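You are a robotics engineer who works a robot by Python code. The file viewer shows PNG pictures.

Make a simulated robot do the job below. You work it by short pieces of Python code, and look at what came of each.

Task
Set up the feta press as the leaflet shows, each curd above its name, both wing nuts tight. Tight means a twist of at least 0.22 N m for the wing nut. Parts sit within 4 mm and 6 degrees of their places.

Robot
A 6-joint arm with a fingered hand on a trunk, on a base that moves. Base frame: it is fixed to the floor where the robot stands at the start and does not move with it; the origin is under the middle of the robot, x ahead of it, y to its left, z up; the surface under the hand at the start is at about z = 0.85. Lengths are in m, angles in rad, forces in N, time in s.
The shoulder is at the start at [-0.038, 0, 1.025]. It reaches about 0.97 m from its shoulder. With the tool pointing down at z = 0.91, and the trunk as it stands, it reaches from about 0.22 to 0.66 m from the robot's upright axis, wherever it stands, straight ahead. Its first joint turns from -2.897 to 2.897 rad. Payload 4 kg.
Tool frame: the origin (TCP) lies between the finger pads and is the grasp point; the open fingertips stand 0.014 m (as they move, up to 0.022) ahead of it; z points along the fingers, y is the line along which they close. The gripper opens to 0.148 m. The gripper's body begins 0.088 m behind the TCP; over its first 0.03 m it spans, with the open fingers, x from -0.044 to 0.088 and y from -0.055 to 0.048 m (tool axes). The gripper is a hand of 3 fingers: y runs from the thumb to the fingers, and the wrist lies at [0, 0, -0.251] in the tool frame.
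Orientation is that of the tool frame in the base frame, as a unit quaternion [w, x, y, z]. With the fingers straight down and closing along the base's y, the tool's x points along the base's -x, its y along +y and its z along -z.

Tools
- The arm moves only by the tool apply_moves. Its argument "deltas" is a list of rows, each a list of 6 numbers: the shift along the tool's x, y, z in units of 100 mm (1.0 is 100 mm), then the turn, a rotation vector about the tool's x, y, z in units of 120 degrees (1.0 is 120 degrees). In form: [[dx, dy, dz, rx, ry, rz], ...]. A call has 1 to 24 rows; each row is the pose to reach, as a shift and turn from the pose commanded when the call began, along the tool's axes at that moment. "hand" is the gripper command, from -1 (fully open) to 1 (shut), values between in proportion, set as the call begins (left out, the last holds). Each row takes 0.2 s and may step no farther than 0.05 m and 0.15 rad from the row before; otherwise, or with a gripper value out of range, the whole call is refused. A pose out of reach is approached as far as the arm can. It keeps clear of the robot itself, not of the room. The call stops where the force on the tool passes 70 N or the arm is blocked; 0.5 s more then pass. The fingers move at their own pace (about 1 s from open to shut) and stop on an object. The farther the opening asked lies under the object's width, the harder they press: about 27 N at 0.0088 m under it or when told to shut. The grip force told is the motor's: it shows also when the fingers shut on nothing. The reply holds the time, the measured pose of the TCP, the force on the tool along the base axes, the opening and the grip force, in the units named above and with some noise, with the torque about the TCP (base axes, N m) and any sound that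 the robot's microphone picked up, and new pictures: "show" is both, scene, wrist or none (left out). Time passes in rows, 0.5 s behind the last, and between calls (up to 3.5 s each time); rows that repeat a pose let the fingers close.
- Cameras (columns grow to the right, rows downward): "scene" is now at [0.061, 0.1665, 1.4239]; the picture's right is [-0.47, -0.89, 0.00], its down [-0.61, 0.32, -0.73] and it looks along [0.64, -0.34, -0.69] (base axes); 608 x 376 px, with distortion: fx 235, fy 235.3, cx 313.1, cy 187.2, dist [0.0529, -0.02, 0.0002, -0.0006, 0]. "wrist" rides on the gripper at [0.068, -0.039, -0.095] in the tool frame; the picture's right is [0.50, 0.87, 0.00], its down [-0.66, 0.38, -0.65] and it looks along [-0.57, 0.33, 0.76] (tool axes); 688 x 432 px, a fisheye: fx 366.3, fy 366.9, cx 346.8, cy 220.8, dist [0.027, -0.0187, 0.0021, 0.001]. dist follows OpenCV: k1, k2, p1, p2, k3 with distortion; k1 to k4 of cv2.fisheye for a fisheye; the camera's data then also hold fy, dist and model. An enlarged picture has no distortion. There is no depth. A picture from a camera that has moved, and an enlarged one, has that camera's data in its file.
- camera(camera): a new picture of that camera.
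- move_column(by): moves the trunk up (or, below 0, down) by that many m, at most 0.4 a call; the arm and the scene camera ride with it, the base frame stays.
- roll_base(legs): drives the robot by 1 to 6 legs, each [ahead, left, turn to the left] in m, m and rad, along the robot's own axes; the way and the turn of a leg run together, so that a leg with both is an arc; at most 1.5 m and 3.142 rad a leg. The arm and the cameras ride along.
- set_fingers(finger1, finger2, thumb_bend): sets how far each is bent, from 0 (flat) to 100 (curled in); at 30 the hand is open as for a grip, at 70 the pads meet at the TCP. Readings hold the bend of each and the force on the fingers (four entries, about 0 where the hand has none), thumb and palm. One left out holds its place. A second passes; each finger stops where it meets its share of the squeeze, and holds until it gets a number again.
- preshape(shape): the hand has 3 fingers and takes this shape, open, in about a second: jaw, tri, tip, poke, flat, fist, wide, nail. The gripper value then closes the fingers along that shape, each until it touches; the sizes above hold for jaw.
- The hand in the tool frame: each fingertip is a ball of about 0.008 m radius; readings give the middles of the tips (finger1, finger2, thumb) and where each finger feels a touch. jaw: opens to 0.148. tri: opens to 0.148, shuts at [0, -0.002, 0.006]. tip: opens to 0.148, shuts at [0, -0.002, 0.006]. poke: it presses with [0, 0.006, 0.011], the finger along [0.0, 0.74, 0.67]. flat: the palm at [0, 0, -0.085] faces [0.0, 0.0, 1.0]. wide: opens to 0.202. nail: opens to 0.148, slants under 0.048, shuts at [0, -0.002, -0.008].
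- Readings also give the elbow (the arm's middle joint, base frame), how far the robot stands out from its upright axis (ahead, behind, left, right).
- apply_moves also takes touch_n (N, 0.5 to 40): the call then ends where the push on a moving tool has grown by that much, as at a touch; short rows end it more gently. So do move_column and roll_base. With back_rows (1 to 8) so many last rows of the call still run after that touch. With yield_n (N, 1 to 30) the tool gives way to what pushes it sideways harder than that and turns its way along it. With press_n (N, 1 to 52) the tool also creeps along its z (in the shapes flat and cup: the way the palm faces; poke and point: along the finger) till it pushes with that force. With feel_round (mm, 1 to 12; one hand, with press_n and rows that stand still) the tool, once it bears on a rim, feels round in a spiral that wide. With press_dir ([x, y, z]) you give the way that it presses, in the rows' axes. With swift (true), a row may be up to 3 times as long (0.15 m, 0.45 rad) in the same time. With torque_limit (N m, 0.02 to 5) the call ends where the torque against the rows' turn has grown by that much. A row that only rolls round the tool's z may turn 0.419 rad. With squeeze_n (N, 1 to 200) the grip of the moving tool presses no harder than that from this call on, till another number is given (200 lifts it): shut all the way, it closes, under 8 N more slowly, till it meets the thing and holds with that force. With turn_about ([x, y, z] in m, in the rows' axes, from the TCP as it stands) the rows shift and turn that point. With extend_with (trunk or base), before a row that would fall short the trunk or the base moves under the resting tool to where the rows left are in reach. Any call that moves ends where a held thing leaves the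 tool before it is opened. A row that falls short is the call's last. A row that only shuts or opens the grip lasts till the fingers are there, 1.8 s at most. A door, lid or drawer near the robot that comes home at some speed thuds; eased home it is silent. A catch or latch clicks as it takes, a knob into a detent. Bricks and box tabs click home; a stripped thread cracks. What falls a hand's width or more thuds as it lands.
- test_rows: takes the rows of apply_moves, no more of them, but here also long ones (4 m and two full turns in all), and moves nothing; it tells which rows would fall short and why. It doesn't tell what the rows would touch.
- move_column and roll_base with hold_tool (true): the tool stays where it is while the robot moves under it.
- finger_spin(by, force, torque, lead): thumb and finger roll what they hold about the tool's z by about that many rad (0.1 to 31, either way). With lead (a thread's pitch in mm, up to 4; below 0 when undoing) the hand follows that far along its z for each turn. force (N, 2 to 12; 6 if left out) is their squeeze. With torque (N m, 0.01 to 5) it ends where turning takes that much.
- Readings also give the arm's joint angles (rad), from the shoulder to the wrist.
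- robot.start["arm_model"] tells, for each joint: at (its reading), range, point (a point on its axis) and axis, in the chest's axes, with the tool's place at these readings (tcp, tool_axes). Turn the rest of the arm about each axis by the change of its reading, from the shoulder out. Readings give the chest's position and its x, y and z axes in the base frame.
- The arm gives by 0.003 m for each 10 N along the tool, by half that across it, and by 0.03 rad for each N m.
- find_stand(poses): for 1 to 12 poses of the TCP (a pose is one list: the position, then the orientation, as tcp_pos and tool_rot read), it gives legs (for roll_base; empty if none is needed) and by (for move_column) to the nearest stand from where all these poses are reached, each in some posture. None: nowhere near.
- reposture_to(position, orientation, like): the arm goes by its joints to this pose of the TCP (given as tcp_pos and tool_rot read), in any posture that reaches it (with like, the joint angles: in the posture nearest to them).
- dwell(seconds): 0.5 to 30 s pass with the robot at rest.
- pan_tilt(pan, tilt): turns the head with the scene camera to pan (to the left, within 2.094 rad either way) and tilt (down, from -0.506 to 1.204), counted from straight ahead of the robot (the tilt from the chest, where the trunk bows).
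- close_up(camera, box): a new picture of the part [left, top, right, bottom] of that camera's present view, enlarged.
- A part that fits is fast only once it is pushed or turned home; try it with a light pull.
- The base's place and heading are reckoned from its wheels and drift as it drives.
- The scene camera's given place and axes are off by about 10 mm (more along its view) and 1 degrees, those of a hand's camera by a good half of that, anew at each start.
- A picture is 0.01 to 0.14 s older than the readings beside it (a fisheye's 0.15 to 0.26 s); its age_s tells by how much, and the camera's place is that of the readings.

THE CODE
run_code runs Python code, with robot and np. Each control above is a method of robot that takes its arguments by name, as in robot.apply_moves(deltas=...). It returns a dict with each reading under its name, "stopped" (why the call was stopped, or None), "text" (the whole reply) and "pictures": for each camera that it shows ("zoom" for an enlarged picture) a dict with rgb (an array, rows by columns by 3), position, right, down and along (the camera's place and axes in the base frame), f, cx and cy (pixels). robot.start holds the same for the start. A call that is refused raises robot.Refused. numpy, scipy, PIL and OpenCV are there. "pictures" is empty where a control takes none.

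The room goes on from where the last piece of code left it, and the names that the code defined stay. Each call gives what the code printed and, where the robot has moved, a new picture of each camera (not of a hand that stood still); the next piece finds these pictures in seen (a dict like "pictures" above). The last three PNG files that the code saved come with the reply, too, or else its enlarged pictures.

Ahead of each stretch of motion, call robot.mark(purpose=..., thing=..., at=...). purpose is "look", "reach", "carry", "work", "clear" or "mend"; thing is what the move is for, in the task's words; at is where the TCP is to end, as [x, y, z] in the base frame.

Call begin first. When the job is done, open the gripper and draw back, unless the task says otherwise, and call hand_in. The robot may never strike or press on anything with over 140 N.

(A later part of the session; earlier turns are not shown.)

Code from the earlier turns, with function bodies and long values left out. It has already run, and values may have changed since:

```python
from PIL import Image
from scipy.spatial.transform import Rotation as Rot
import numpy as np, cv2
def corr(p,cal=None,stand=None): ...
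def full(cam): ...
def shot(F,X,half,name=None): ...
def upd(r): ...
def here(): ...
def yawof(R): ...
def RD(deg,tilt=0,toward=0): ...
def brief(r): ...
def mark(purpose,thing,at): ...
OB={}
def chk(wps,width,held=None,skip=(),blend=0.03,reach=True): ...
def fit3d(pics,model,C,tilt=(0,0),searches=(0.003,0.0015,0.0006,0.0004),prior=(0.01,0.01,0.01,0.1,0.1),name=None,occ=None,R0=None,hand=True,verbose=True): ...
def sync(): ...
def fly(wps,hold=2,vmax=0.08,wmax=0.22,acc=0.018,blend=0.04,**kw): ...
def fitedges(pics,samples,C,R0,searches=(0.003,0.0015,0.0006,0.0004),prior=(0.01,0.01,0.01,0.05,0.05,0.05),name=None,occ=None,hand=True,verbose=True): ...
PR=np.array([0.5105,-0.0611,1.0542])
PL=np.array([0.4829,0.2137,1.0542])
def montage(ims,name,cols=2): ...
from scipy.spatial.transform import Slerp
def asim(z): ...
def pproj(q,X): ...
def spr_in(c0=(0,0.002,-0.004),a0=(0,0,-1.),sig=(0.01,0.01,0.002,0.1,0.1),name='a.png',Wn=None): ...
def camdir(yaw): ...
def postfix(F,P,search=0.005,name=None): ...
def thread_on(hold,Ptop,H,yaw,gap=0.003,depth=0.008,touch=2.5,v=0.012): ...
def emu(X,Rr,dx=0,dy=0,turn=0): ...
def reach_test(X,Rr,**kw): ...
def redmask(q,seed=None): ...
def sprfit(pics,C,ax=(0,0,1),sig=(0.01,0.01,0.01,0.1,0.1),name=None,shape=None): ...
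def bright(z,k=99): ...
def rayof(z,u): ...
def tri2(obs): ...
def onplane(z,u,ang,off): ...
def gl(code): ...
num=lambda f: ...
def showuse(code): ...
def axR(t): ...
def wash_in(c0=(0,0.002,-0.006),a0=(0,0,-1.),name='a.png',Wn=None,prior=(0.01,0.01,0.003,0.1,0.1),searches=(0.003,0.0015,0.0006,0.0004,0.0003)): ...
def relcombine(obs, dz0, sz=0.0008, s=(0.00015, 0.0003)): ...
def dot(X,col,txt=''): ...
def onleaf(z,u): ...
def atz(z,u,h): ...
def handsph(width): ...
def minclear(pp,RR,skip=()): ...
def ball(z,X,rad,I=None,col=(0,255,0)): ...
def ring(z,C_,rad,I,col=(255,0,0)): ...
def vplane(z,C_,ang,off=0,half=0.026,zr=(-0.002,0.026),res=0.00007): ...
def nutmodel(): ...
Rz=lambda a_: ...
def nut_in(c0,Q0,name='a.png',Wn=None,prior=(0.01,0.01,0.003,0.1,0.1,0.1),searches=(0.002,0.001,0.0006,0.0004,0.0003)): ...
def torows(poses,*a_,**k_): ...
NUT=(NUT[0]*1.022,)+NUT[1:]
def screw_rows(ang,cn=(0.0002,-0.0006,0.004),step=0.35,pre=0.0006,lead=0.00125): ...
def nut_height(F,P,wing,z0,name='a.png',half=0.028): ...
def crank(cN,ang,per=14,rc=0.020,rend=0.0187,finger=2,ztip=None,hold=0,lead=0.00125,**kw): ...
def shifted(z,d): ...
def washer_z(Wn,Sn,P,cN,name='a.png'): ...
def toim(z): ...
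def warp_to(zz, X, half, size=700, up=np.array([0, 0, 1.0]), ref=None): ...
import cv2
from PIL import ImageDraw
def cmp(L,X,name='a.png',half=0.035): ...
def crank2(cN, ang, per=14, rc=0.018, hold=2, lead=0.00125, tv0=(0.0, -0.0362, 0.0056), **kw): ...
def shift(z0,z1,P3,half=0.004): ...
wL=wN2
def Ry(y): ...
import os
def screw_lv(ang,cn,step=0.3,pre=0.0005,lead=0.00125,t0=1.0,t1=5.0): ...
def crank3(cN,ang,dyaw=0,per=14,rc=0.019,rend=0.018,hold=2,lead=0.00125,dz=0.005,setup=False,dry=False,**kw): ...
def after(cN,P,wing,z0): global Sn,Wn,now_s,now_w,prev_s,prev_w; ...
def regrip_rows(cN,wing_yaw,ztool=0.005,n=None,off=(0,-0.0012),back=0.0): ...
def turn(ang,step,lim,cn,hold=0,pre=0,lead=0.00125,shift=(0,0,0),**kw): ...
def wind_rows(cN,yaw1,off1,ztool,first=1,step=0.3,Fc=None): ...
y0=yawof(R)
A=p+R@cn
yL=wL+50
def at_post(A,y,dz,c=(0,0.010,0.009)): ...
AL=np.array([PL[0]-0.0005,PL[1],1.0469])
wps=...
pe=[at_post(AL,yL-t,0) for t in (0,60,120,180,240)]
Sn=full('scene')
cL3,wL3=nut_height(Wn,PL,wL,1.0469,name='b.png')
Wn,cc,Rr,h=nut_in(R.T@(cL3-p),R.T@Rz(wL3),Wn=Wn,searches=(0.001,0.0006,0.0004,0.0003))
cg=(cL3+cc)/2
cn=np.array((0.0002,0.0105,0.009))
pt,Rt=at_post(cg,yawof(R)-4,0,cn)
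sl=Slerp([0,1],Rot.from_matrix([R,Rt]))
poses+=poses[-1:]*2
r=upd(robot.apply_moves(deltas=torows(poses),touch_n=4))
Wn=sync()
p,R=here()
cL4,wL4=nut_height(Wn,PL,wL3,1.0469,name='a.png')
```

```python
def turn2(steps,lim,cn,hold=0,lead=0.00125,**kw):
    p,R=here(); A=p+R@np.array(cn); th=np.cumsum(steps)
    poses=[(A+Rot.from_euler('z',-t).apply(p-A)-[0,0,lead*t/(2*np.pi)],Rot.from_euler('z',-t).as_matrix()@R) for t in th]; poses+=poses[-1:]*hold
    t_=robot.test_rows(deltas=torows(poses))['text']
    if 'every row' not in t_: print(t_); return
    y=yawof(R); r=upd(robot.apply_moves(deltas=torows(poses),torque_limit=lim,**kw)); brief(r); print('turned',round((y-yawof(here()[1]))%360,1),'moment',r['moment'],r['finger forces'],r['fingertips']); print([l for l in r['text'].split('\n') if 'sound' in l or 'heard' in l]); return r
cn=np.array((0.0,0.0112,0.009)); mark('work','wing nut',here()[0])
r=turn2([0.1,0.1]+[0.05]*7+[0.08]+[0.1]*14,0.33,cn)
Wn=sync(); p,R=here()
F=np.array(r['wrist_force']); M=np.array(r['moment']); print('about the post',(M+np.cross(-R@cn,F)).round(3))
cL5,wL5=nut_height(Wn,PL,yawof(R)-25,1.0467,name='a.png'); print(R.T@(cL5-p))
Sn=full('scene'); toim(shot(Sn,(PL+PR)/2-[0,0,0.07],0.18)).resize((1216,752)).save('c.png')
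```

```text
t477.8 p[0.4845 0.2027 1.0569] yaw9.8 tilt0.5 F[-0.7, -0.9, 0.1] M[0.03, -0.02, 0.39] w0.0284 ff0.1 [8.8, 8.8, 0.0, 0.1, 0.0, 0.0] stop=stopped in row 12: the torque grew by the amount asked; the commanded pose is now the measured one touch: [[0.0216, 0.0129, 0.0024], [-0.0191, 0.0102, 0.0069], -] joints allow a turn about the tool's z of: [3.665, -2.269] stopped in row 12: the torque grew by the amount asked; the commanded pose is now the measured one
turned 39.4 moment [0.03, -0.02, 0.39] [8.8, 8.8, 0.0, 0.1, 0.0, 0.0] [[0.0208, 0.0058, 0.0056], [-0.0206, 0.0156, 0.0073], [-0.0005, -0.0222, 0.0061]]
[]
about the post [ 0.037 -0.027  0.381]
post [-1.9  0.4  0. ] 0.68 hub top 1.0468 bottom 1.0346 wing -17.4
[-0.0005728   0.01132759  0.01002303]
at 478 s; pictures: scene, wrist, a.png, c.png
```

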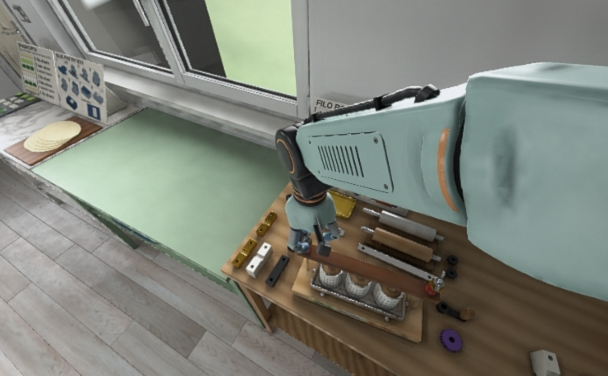

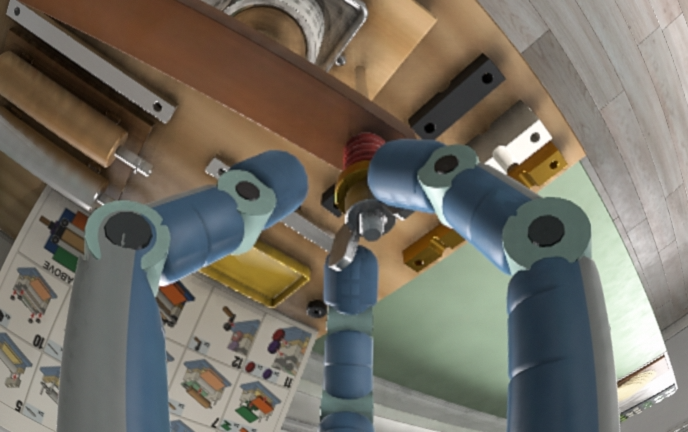

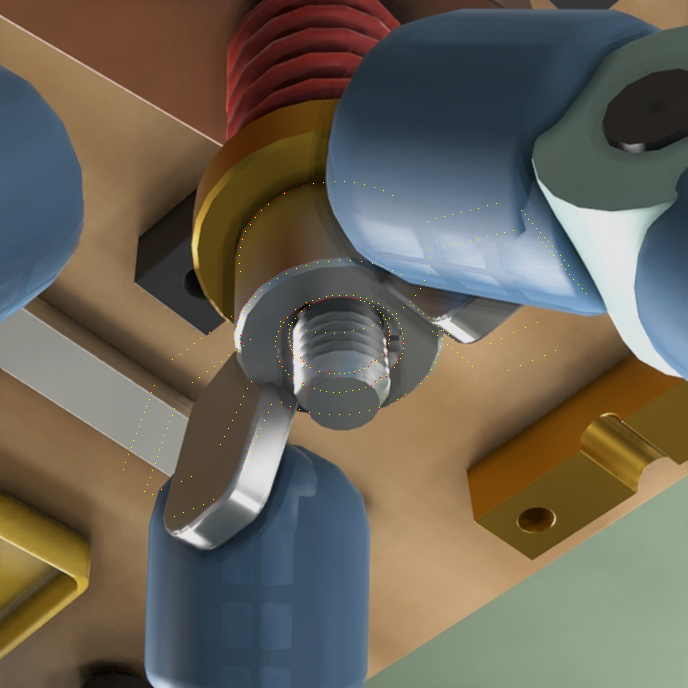

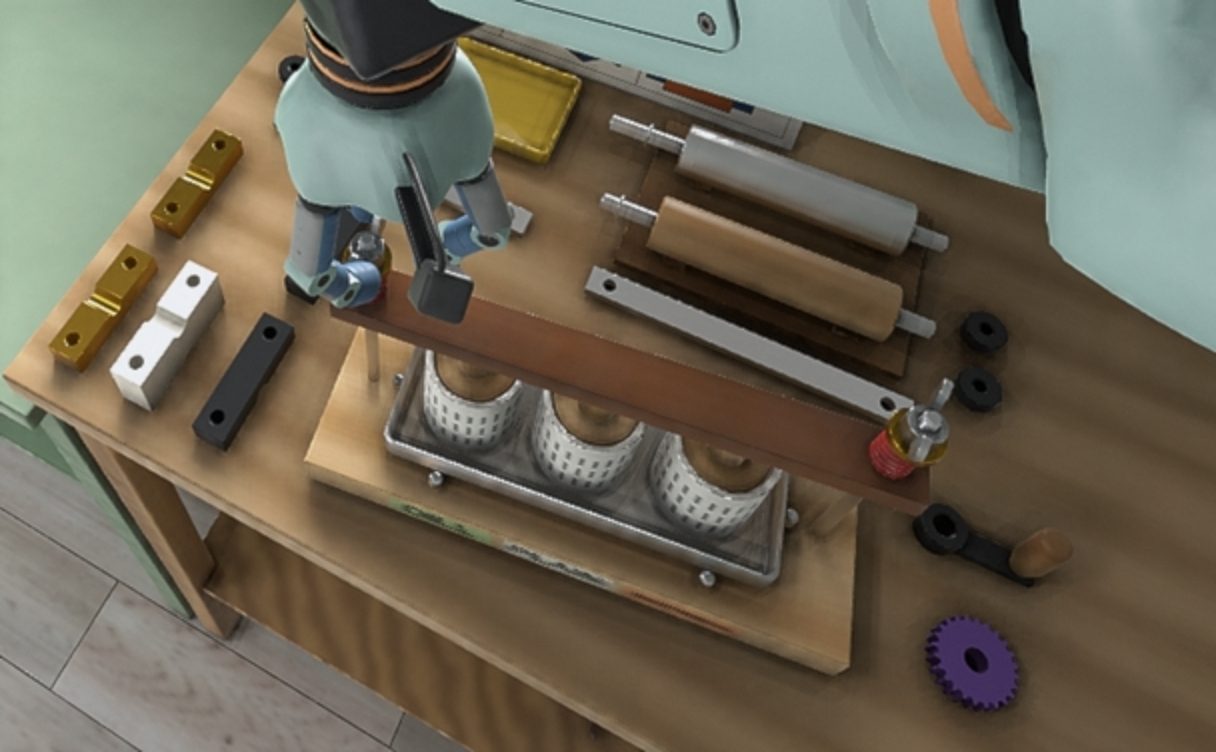

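```python
for w0 in (-4,1):
    cL5,wL5=nut_height(Wn,PL,w0,1.0467,name='a.png')
print(r['text'])
fp=postfix(Wn,PL)
```

```text
post [-1.9  0.4  0. ] 0.68 hub top 1.04678 bottom 1.03458 wing -1.2
post [-1.9  0.4  0. ] 0.68 hub top 1.04677 bottom 1.03457 wing -1.2
t: 477.8
tcp_pos: [0.4794, 0.2073, 1.0569]
tool_rot: [0.004, -0.089, 0.996, 0.0]
wrist_force: [-0.7, -0.9, 0.1]
moment: [0.03, -0.02, 0.39]
width: 0.0284
finger_force: 0.1
shape: tip
bend: [63.0, 60.0, 62.0]
finger forces: [8.8, 8.8, 0.0, 0.1, 0.0, 0.0]
fingertips: [[0.0208, 0.0058, 0.0056], [-0.0206, 0.0156, 0.0073], [-0.0005, -0.0222, 0.0061]]
touch: [[0.0216, 0.0129, 0.0024], [-0.0191, 0.0102, 0.0069], -]
joint angles: [-0.845, 0.236, 0.0, 1.829, -0.124, 0.99, -0.742]
elbow: [0.3068, -0.0532, 1.463]
joints allow a turn about the tool's z of: [3.665, -2.269]
trunk travel left (down, up): [-0.274, 0.043]
robot x, y, heading: [0.213, -0.1535, 0.097]
stands out: [0.358, 0.279, 0.392, 0.26]
chest position: [0.1591, -0.1604, 1.1274]
chest axes: [[0.9863, 0.0967, -0.1335], [-0.0976, 0.9952, 0.0], [0.1328, 0.013, 0.9911]]
head pan, tilt: [0.349, 0.85]
stopped in row 12: the torque grew by the amount asked; the commanded pose is now the measured one
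post seen [-1.88  0.4   0.  ] 0.00293 0.68
at 478 s; pictures: a.png
```

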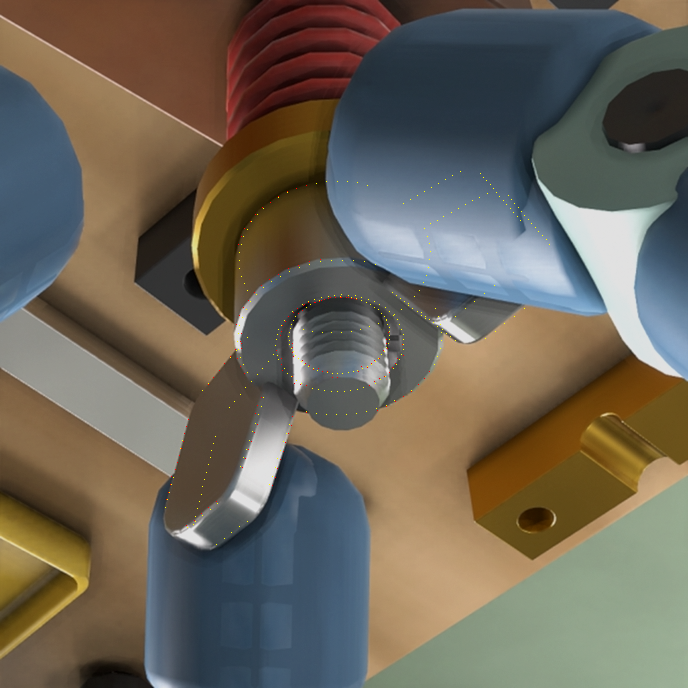

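```python
p,R=here(); y0=yawof(R); A=p+R@cn; yR=-12+48
AR=np.array([0.5095,-0.0603,1.0473])
wps=[at_post(A,y0+20,0.006),at_post(A,yR,0.036),at_post(A*0.5+AR*0.5,yR,0.05),at_post(AR+[0,0.01,0],yR,0.04),at_post(AR,yR,0.022)]
chk(wps,0.028,None,('nL','postL','spL'))
mark('reach','wing nut',at_post(AR,yR,0)[0])
r=fly(wps,hold=2); print([l for l in r['text'].split('\n')[18:]])
Wn=sync(); p,R=here(); Sn=full('scene')
cR3,wR3=nut_height(Wn,PR,-12,1.0473,name='b.png'); print(R.T@(cR3-p))
Wn,cc,Rr,h=nut_in(R.T@(cR3-p),R.T@Rz(wR3),Wn=Wn,searches=(0.001,0.0006,0.0004,0.0003))
toim(shot(Sn,PL-[0,0,0.02],0.05)).resize((1216,752)).save('c.png')
```

```text
clear mm (of 50): {'nR': (8.5, 49), 'postR': (16.5, 49)}
every row is in reach
rows 15 k 1 t481.1 p[ 0.5146 -0.0681  1.0792] yaw35.6 tilt0.2 F[-0.5, 0.4, -0.3] M[0.0, 0.01, 0.03] w0.0282 ff0.1 [0.0, 0.0, 0.0, 0.0, 0.0, 0.0] stop=None mean force: [0.19, -0.46, -0.52] joints allow a turn about the tool's z of: [4.887, -1.047]
['chest position: [0.1591, -0.1604, 1.1274]', 'chest axes: [[0.9863, 0.0967, -0.1334], [-0.0976, 0.9952, 0.0], [0.1328, 0.013, 0.9911]]', 'head pan, tilt: [0.349, 0.85]']
post [-1.6  2.3  0. ] 0.51 hub top 1.04709 bottom 1.03489 wing -11.8
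[-0.00165326  0.00829169  0.03128321]
nut [ 0.5083 -0.0594  1.0481] up [-0.042 -0.012  0.999] wing deg -13.4 | in tool [-0.0008  0.0081  0.0302] up [ 0.043  0.02  -0.999] wing [-0.656 -0.754 -0.043]
at 481 s; pictures: scene, wrist, b.png, a.png, c.png
```

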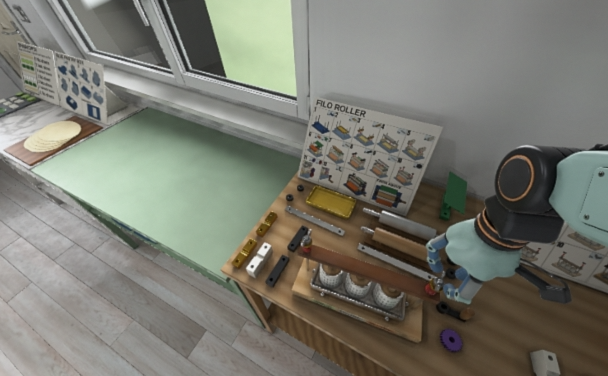

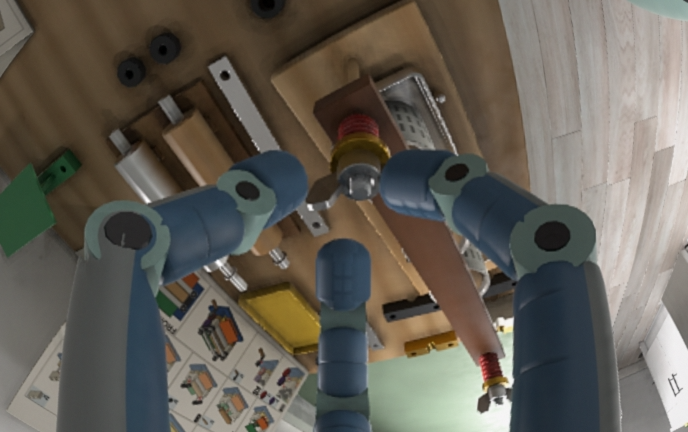

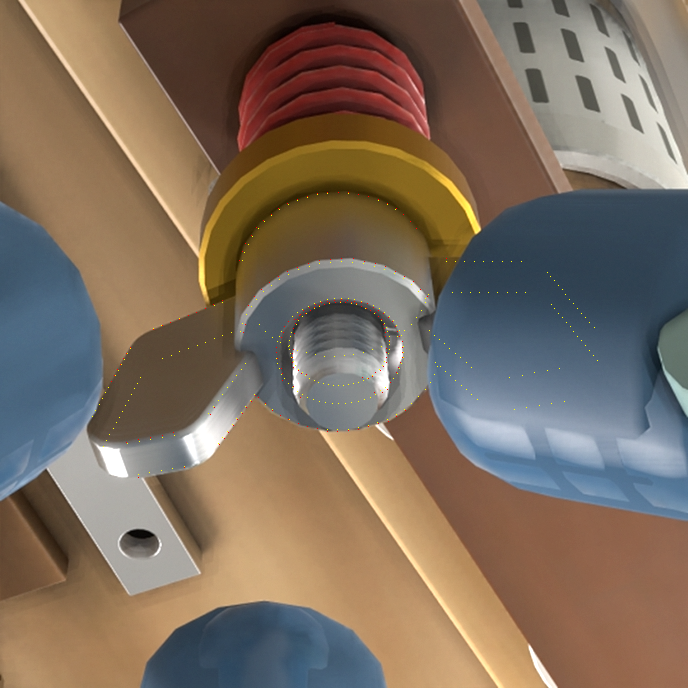

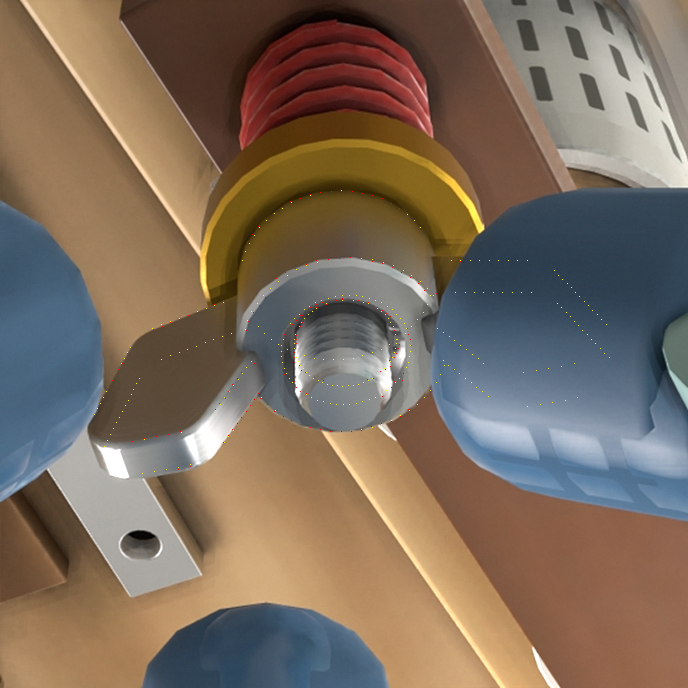

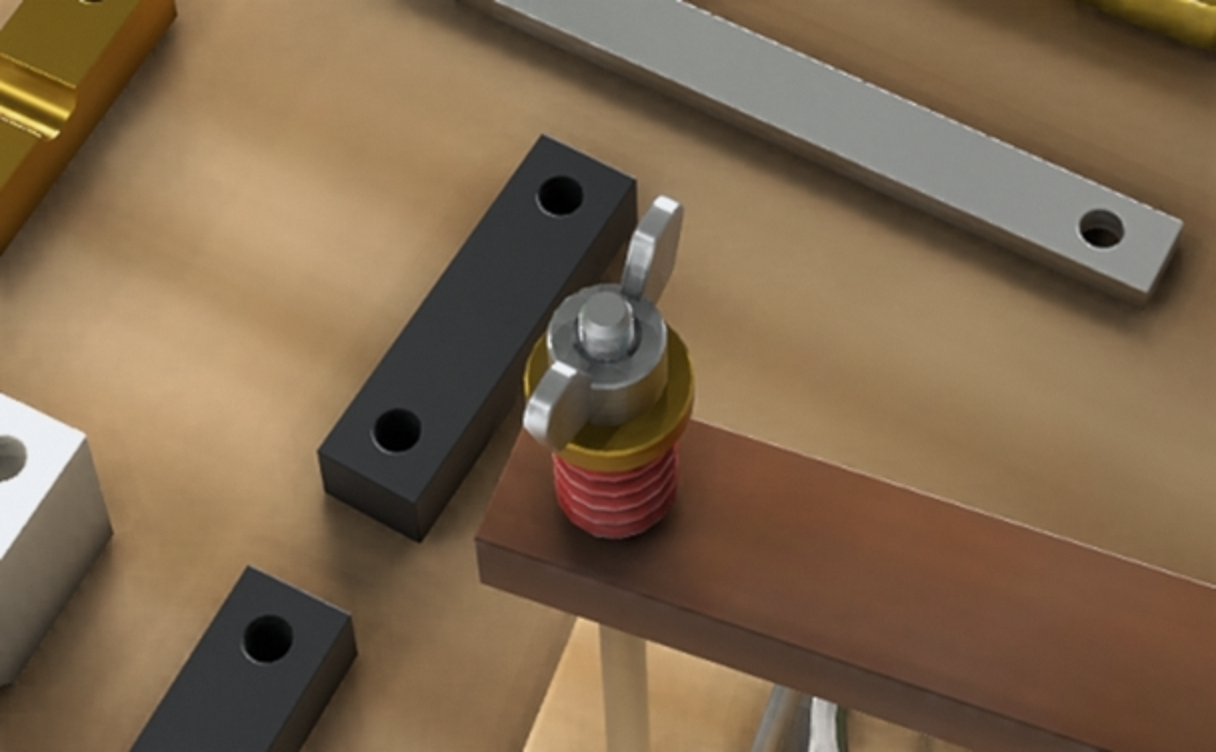

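```python
cg=(cR3+cc)/2; p,R=here(); cn=np.array((0.0002,0.0110,0.0095)); y=yawof(R); pt,Rt=at_post(cg,y-2,0,cn); sl=Slerp([0,1],Rot.from_matrix([R,Rt]))
poses=[(p+(pt-p)*[min(1,2.2*k),min(1,2.2*k),k],sl(k).as_matrix()) for k in (0.15,0.38,0.62,0.85,1.0)]
for t in np.cumsum([0.05,0.09,0.07]+[0.05]*13): poses.append(at_post(cg,y-2-np.degrees(t),0,cn))
mark('work','wing nut',poses[-1][0])
r=upd(robot.apply_moves(deltas=torows(poses),torque_limit=0.30,touch_n=9)); brief(r); print(r['fingertips'],r['moment'],r['finger forces'])
Wn=sync(); p,R=here()
F=np.array(r['wrist_force']); M=np.array(r['moment']); print('about the post',(M+np.cross(-R@cn,F)).round(3))
for w0 in (-13,-20): cR4,wR4=nut_height(Wn,PR,w0,1.0471,name='a.png')
print(R.T@(cR4-p))
```

```text
t485.2 p[ 0.5108 -0.0726  1.058 ] yaw0.1 tilt0.4 F[-0.5, -0.6, -0.7] M[0.0, -0.01, 0.33] w0.0281 ff0.0 [8.3, 7.7, 0.0, 0.1, 0.0, 0.1] stop=stopped in row 17: the torque grew by the amount asked; the commanded pose is now the measured one touch: [[0.0215, 0.0148, 0.0026], [-0.0192, 0.009, 0.0072], -] joints allow a turn about the tool's z of: [4.189, -1.745] stopped in row 17: the torque grew by the amount asked; the commanded pose is now the measured one
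[[0.0197, 0.0079, 0.0064], [-0.0211, 0.0138, 0.0071], [-0.0005, -0.0222, 0.0061]] [0.0, -0.01, 0.33] [8.3, 7.7, 0.0, 0.1, 0.0, 0.1]
about the post [ 0.013 -0.015  0.324]
post [-0.9  1.   0. ] 0.78 hub top 1.04679 bottom 1.03459 wing -16.9
post [-0.9  0.8  0. ] 0.79 hub top 1.04703 bottom 1.03483 wing -16.7
[-0.00007444  0.01229416  0.01050503]
at 486 s; pictures: scene, wrist, a.png
```

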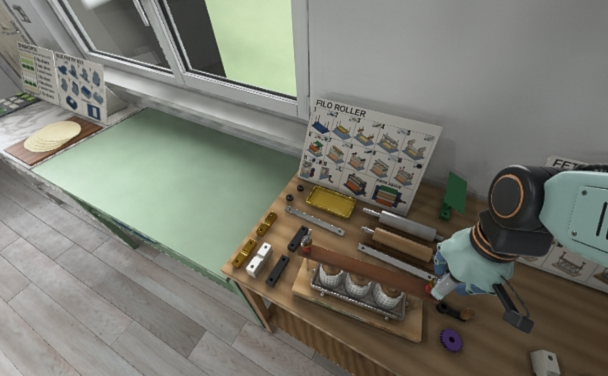

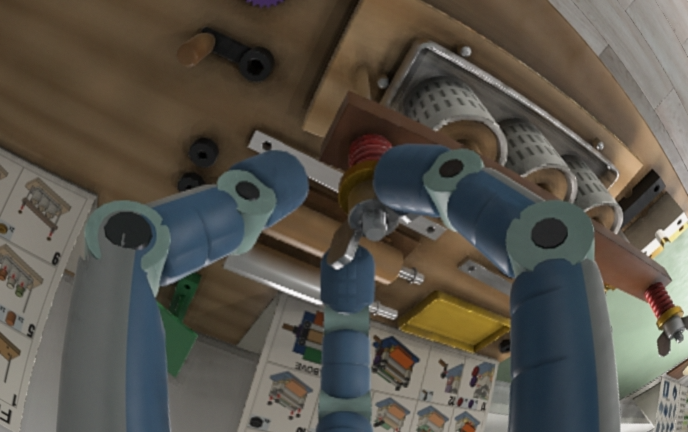

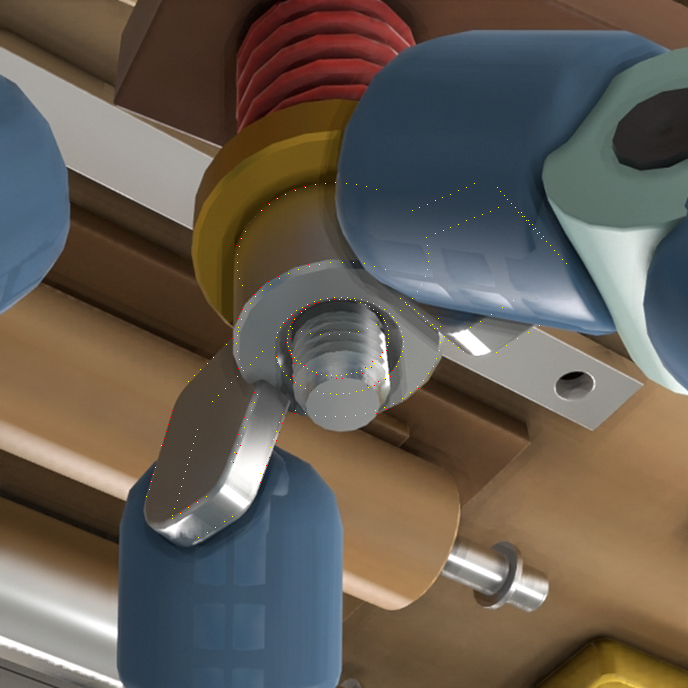

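```python
p,R=here(); y0=yawof(R); A=p+R@np.array((0.0,0.0118,0.0095))
pend=np.array([0.47,-0.25,1.18])
mark('clear','wing nut',pend)
poses=[at_post(A,y0+dy,dz,(0.0,0.0118,0.0095)) for dy,dz in ((7,0.0),(15,0.002),(22,0.012),(26,0.032))]
r=upd(robot.apply_moves(deltas=torows(poses))); brief(r)
p,R=here(); wps=[(p+[0,-0.01,0.04],R),(pend,R)]
chk(wps,0.148,None,())
r=fly(wps,hold=2,hand=-1); print(r['text'])
Wn=sync(); Sn=full('scene')
toim(shot(Sn,(PL+PR)/2-[0,0,0.09],0.17)).resize((1216,752)).save('a.png')
```

```text
t486.9 p[ 0.5156 -0.0722  1.0902] yaw25.9 tilt0.3 F[-1.3, -0.4, 0.2] M[-0.01, 0.01, 0.02] w0.0274 ff0.1 [0.0, 0.0, 0.0, 0.1, 0.0, 0.0] stop=None joints allow a turn about the tool's z of: [4.712, -1.222]
clear mm (of 28): {}
every row is in reach
rows 10 k 1 t489.1 p[ 0.4715 -0.2491  1.1785] yaw25.8 tilt0.2 F[-0.2, 0.5, 0.0] M[0.02, -0.01, 0.01] w0.1477 ff0.0 [0.0, 0.0, 0.0, 0.1, 0.0, 0.0] stop=None mean force: [0.05, -0.27, 0.23] joints allow a turn about the tool's z of: [5.411, -0.524]
t: 489.1
tcp_pos: [0.4693, -0.2445, 1.1785]
tool_rot: [-0.001, -0.226, 0.974, -0.001]
wrist_force: [-0.2, 0.5, 0.0]
mean force: [0.05, -0.27, 0.23]
moment: [0.02, -0.01, 0.01]
width: 0.1477
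finger_force: 0.0
shape: tip
bend: [29.0, 30.0, 30.0]
finger forces: [0.0, 0.0, 0.0, 0.1, 0.0, 0.0]
fingertips: [[0.0722, 0.0414, 0.0066], [-0.071, 0.0403, 0.0061], [-0.0006, -0.0813, 0.0066]]
joint angles: [0.464, -0.347, 0.0, 2.103, 0.059, 1.269, -2.407]
elbow: [0.1545, -0.1178, 1.4948]
joints allow a turn about the tool's z of: [5.411, -0.524]
trunk travel left (down, up): [-0.274, 0.043]
robot x, y, heading: [0.213, -0.1535, 0.097]
stands out: [0.31, 0.279, 0.362, 0.26]
chest position: [0.1591, -0.1604, 1.1274]
chest axes: [[0.9863, 0.0967, -0.1335], [-0.0976, 0.9952, 0.0], [0.1329, 0.013, 0.991]]
head pan, tilt: [0.349, 0.85]
at 489 s; pictures: scene, wrist, a.png
```

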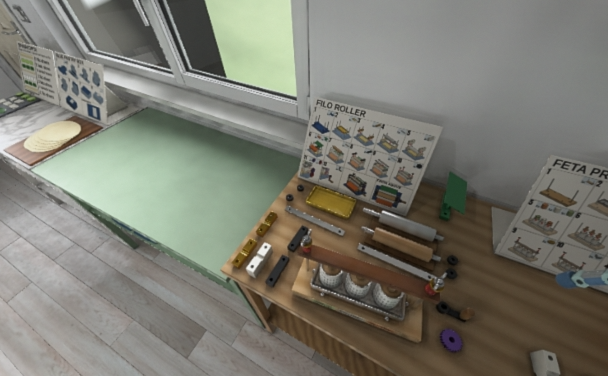

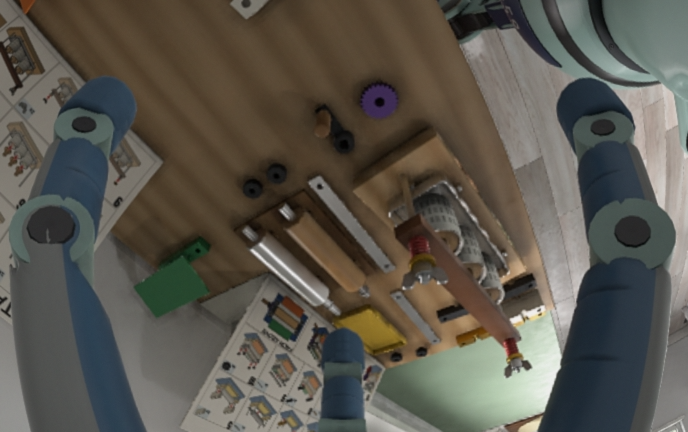

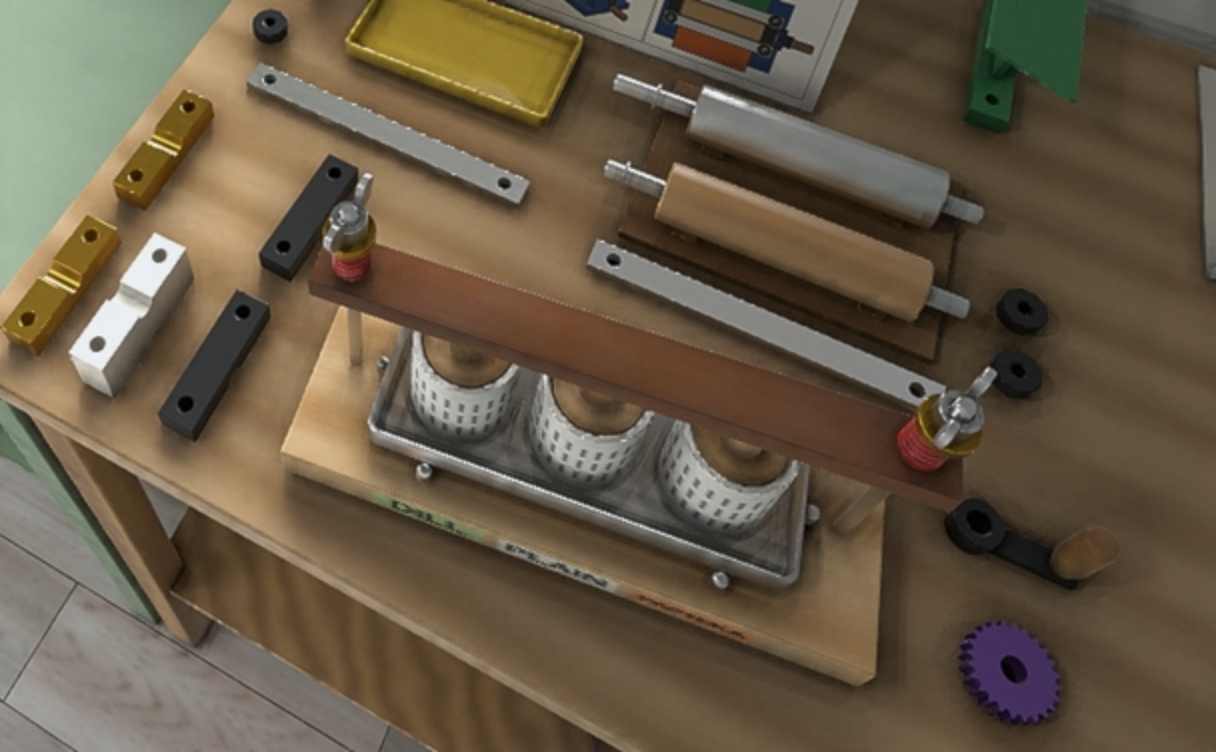

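```python
for k in ('mL','mM','mR','fL','fM','fR','bar','trayF','trayB'): print(k,np.round(OB[k][1:],4))
mid=(PL+PR)/2; ax=(PL-PR)/np.linalg.norm(PL-PR)
for k in ('mL','mM','mR'):
    d=np.array(OB[k][1:3])-mid[:2]; print(k,'along',round(d@ax[:2]*1e3,1),'across',round(np.cross(ax[:2],d)*1e3,1))
ims=[toim(shot(Sn,np.r_[OB[k][1:3],0.92],0.06)) for k in ('mL','mM','mR')]+[toim(shot(Sn,P-[0,0,0.03],0.045)) for P in (PL,PR)]+[toim(shot(Sn,np.r_[mid[:2],0.865]+[-0.06,-0.006,0],0.12))]
montage(ims,'a.png',2)
montage([toim(shot(Wn,np.r_[OB['mR'][1:3],0.94],0.10)),toim(shot(Wn,PR-[0,0,0.03],0.045))],'b.png',2)
```

```text
mL [0.4898 0.1489 0.029  0.88   0.953 ]
mM [0.4975 0.0785 0.029  0.88   0.954 ]
mR [0.5045 0.0054 0.029  0.88   0.954 ]
fL [0.4915 0.1499 0.011  0.9    0.984 ]
fM [0.4979 0.0794 0.011  0.9    0.984 ]
fR [0.5054 0.0069 0.011  0.9    0.984 ]
bar [  0.4967   0.0763 -84.2646   0.156    0.016    0.983    0.9995]
trayF [0.4556 0.0729 5.7233 0.0015 0.115  0.88   0.9   ]
trayB [0.5382 0.0812 5.7233 0.0015 0.115  0.88   0.9   ]
mL along 72.9 across -0.4
mM along 2.1 across -1.0
mR along -71.3 across -0.7
at 489 s; pictures: a.png, b.png
```

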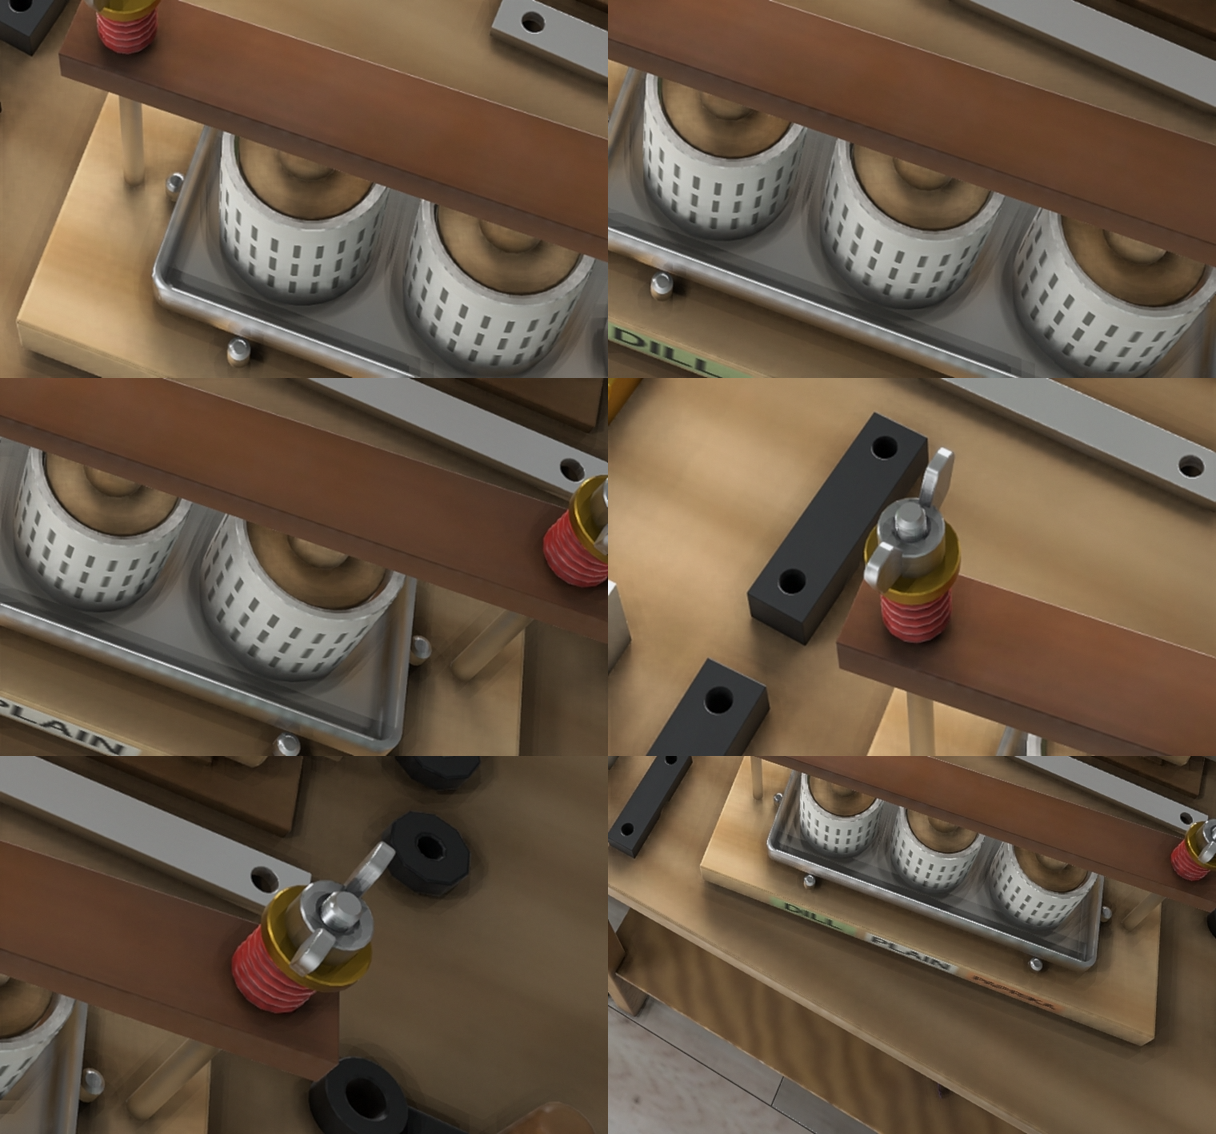

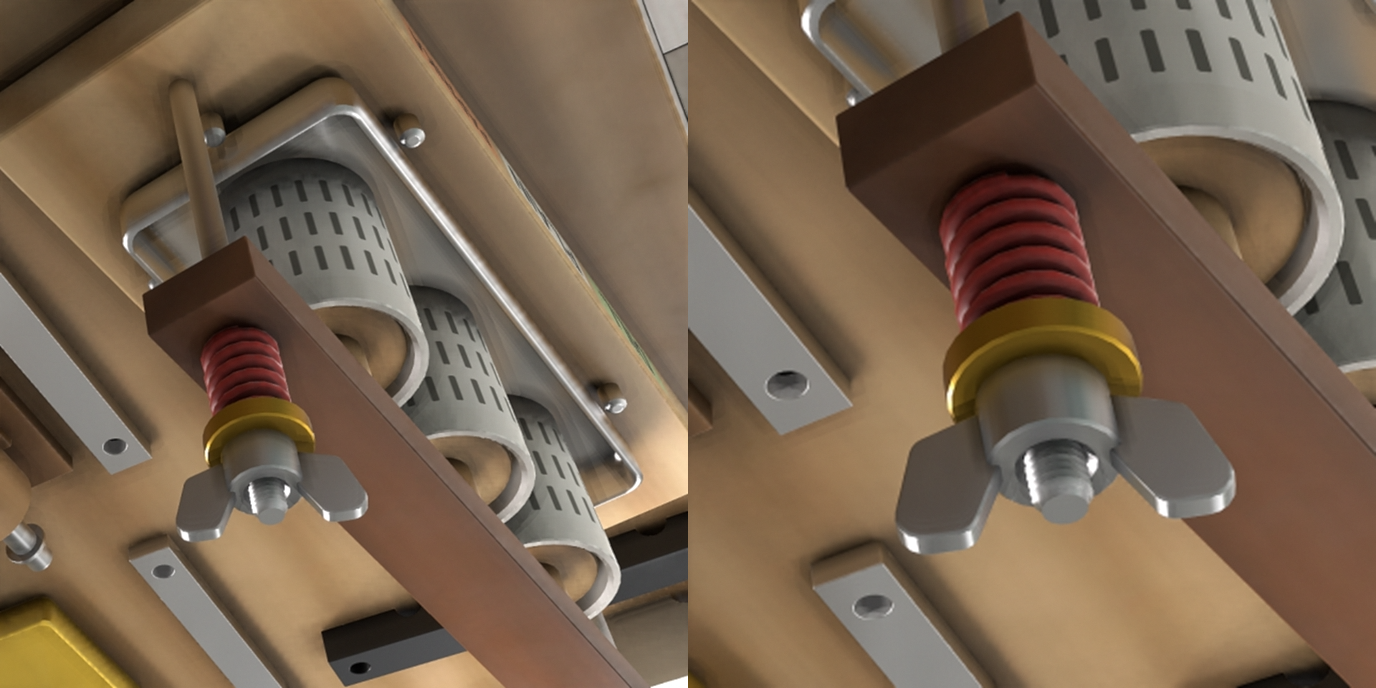

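```python
ims=[]
for k in ('mL','mM','mR'):
    C=np.r_[OB[k][1:3],OB[k][5]]; z=shot(Sn,C,0.045)
    c,a_=fit3d([z],[(0.029,0.0,'near'),(0.0262,0.0,'near')],C,searches=(0.002,0.0012,0.0008,0.0006),prior=(0.01,0.01,1e-5,1e-4,1e-4),name='t.png',verbose=False)
    d=c[:2]-mid[:2]; print(k,((c-C)*1e3).round(1),'along',round(d@ax[:2]*1e3,1),'across',round(float(ax[0]*d[1]-ax[1]*d[0])*1e3,1)); ims.append(Image.open('t.png').copy())
os.remove('t.png'); montage(ims,'a.png',2)
for P,w in ((PL,-1),(PR,-17)):
    z=shot(Sn,P-[0,0,0.007],0.03); c,Rr=fitedges([z],NUT,P-[0,0,0.0072],Rz(w),searches=(0.0015,0.001,0.0006,0.0004),prior=(0.01,0.01,1e-5,1e-4,1e-4,0.2),name=None,verbose=False); print('nut',((c-P)*1e3).round(1),np.degrees(np.arctan2(Rr[1,0],Rr[0,0])).round(1))
```

```text
mL [ 1.9  0.9 -0. ] along 73.6 across -2.4
mM [-0.  1. -0.] along 3.1 across -1.1
mR [0.4 2.  0. ] along -69.4 across -1.3
nut [ 0.5  0.3 -7.2] -3.3
nut [ 0.3  0.2 -7.2] -19.7
at 489 s; pictures: a.png
```

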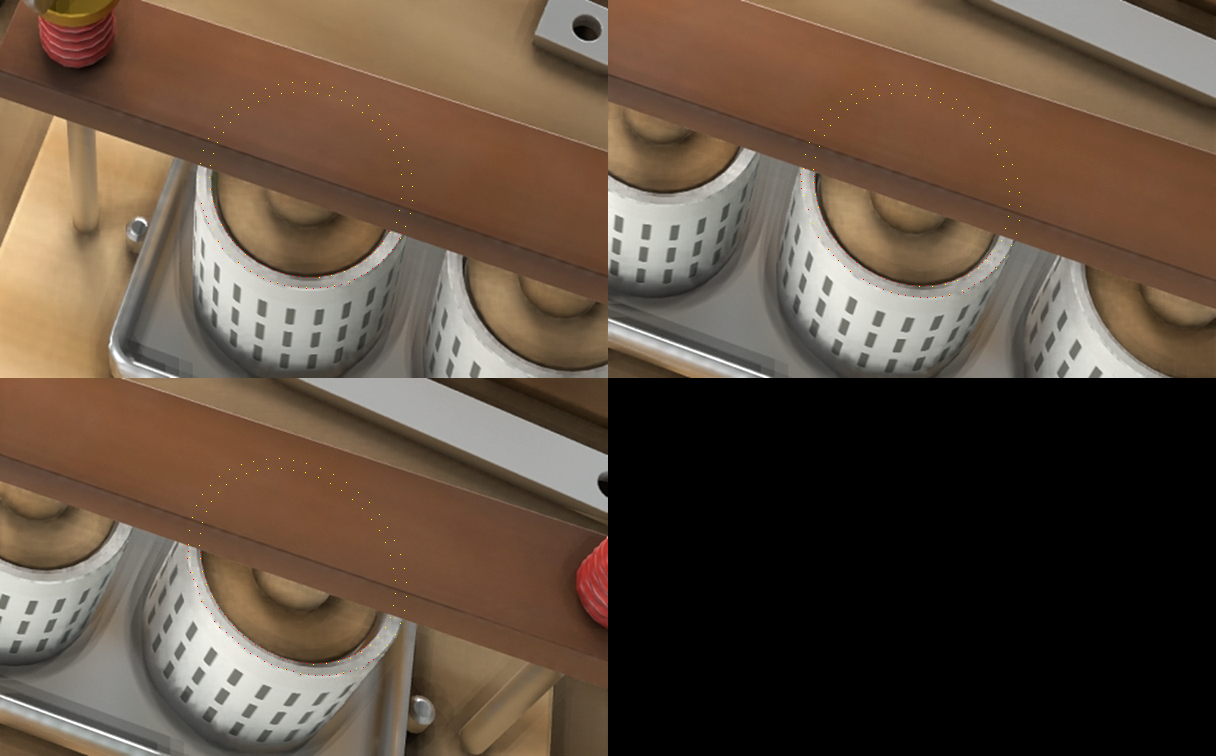

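```python
def bearing_profile(F,C,half,zs,span):
    z=shot(F,C,half); q=corr(z); o=q['position']; u=C-o; u[2]=0; u/=np.linalg.norm(u); e=np.array([-u[1],u[0],0])
    s=np.arange(-span,span,0.0001); im=np.asarray(z['rgb']).astype(np.float32); rows=[]
    for zz in zs:
        Pw=np.r_[C[:2],zz]+s[:,None]*e; D=Pw-o; zc=D@q['along']; px=q['cx']+q['f']*(D@q['right'])/zc; py=q['cy']+q['f']*(D@q['down'])/zc
        rows.append(cv2.remap(im,px[None].astype(np.float32),py[None].astype(np.float32),cv2.INTER_CUBIC)[0])
    return s,np.array(rows),e,o
def strip(F,C,half,z0,z1,span):
    zs=np.arange(z1,z0,-0.0001); s,im,e,o=bearing_profile(F,C,half,zs,span); I=Image.fromarray(np.clip(im*1.25,0,255).astype(np.uint8)); d=ImageDraw.Draw(I)
    for k in range(-int(span*1000),int(span*1000)+1):
        x=(k/1000+span)*1e4; d.line([(x,0),(x,14 if k%5==0 else 6)],fill=(0,255,0))
        if k%5==0: d.text((x-5,15),str(k),fill=(0,255,0))
    return I,e,im,s
out=[]
for nm,C,z0,z1,sp in (('PL',np.r_[PL[:2],0.91],0.875,0.935,0.012),('PR',np.r_[PR[:2],0.90],0.865,0.925,0.012)):
    I,e,im,s=strip(Sn,C,0.04,z0,z1,sp); out.append(I); print(nm,e.round(3))
I,e,im,s=strip(Wn,np.r_[PR[:2],0.91],0.05,0.875,0.935,0.012); out.append(I); print('PR wrist',e.round(3))
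montage(out,'a.png',3)
out=[]
for k in ('mL','mM','mR'):
    I,e,im,s=strip(Sn,np.r_[OB[k][1:3],0.93],0.055,0.915,0.965,0.038); out.append(I); print(k,e.round(3))
I,e,im,s=strip(Wn,np.r_[OB['mR'][1:3],0.93],0.06,0.915,0.965,0.038); out.append(I); print('mR wrist',e.round(3))
montage(out,'b.png',2)
```

```text
PL [-0.486  0.874  0.   ]
PR [0.484 0.875 0.   ]
PR wrist [-0.947  0.322  0.   ]
mL [-0.262  0.965  0.   ]
mM [0.021 1.    0.   ]
mR [0.293 0.956 0.   ]
mR wrist [-0.97   0.242  0.   ]
at 489 s; pictures: a.png, b.png
```

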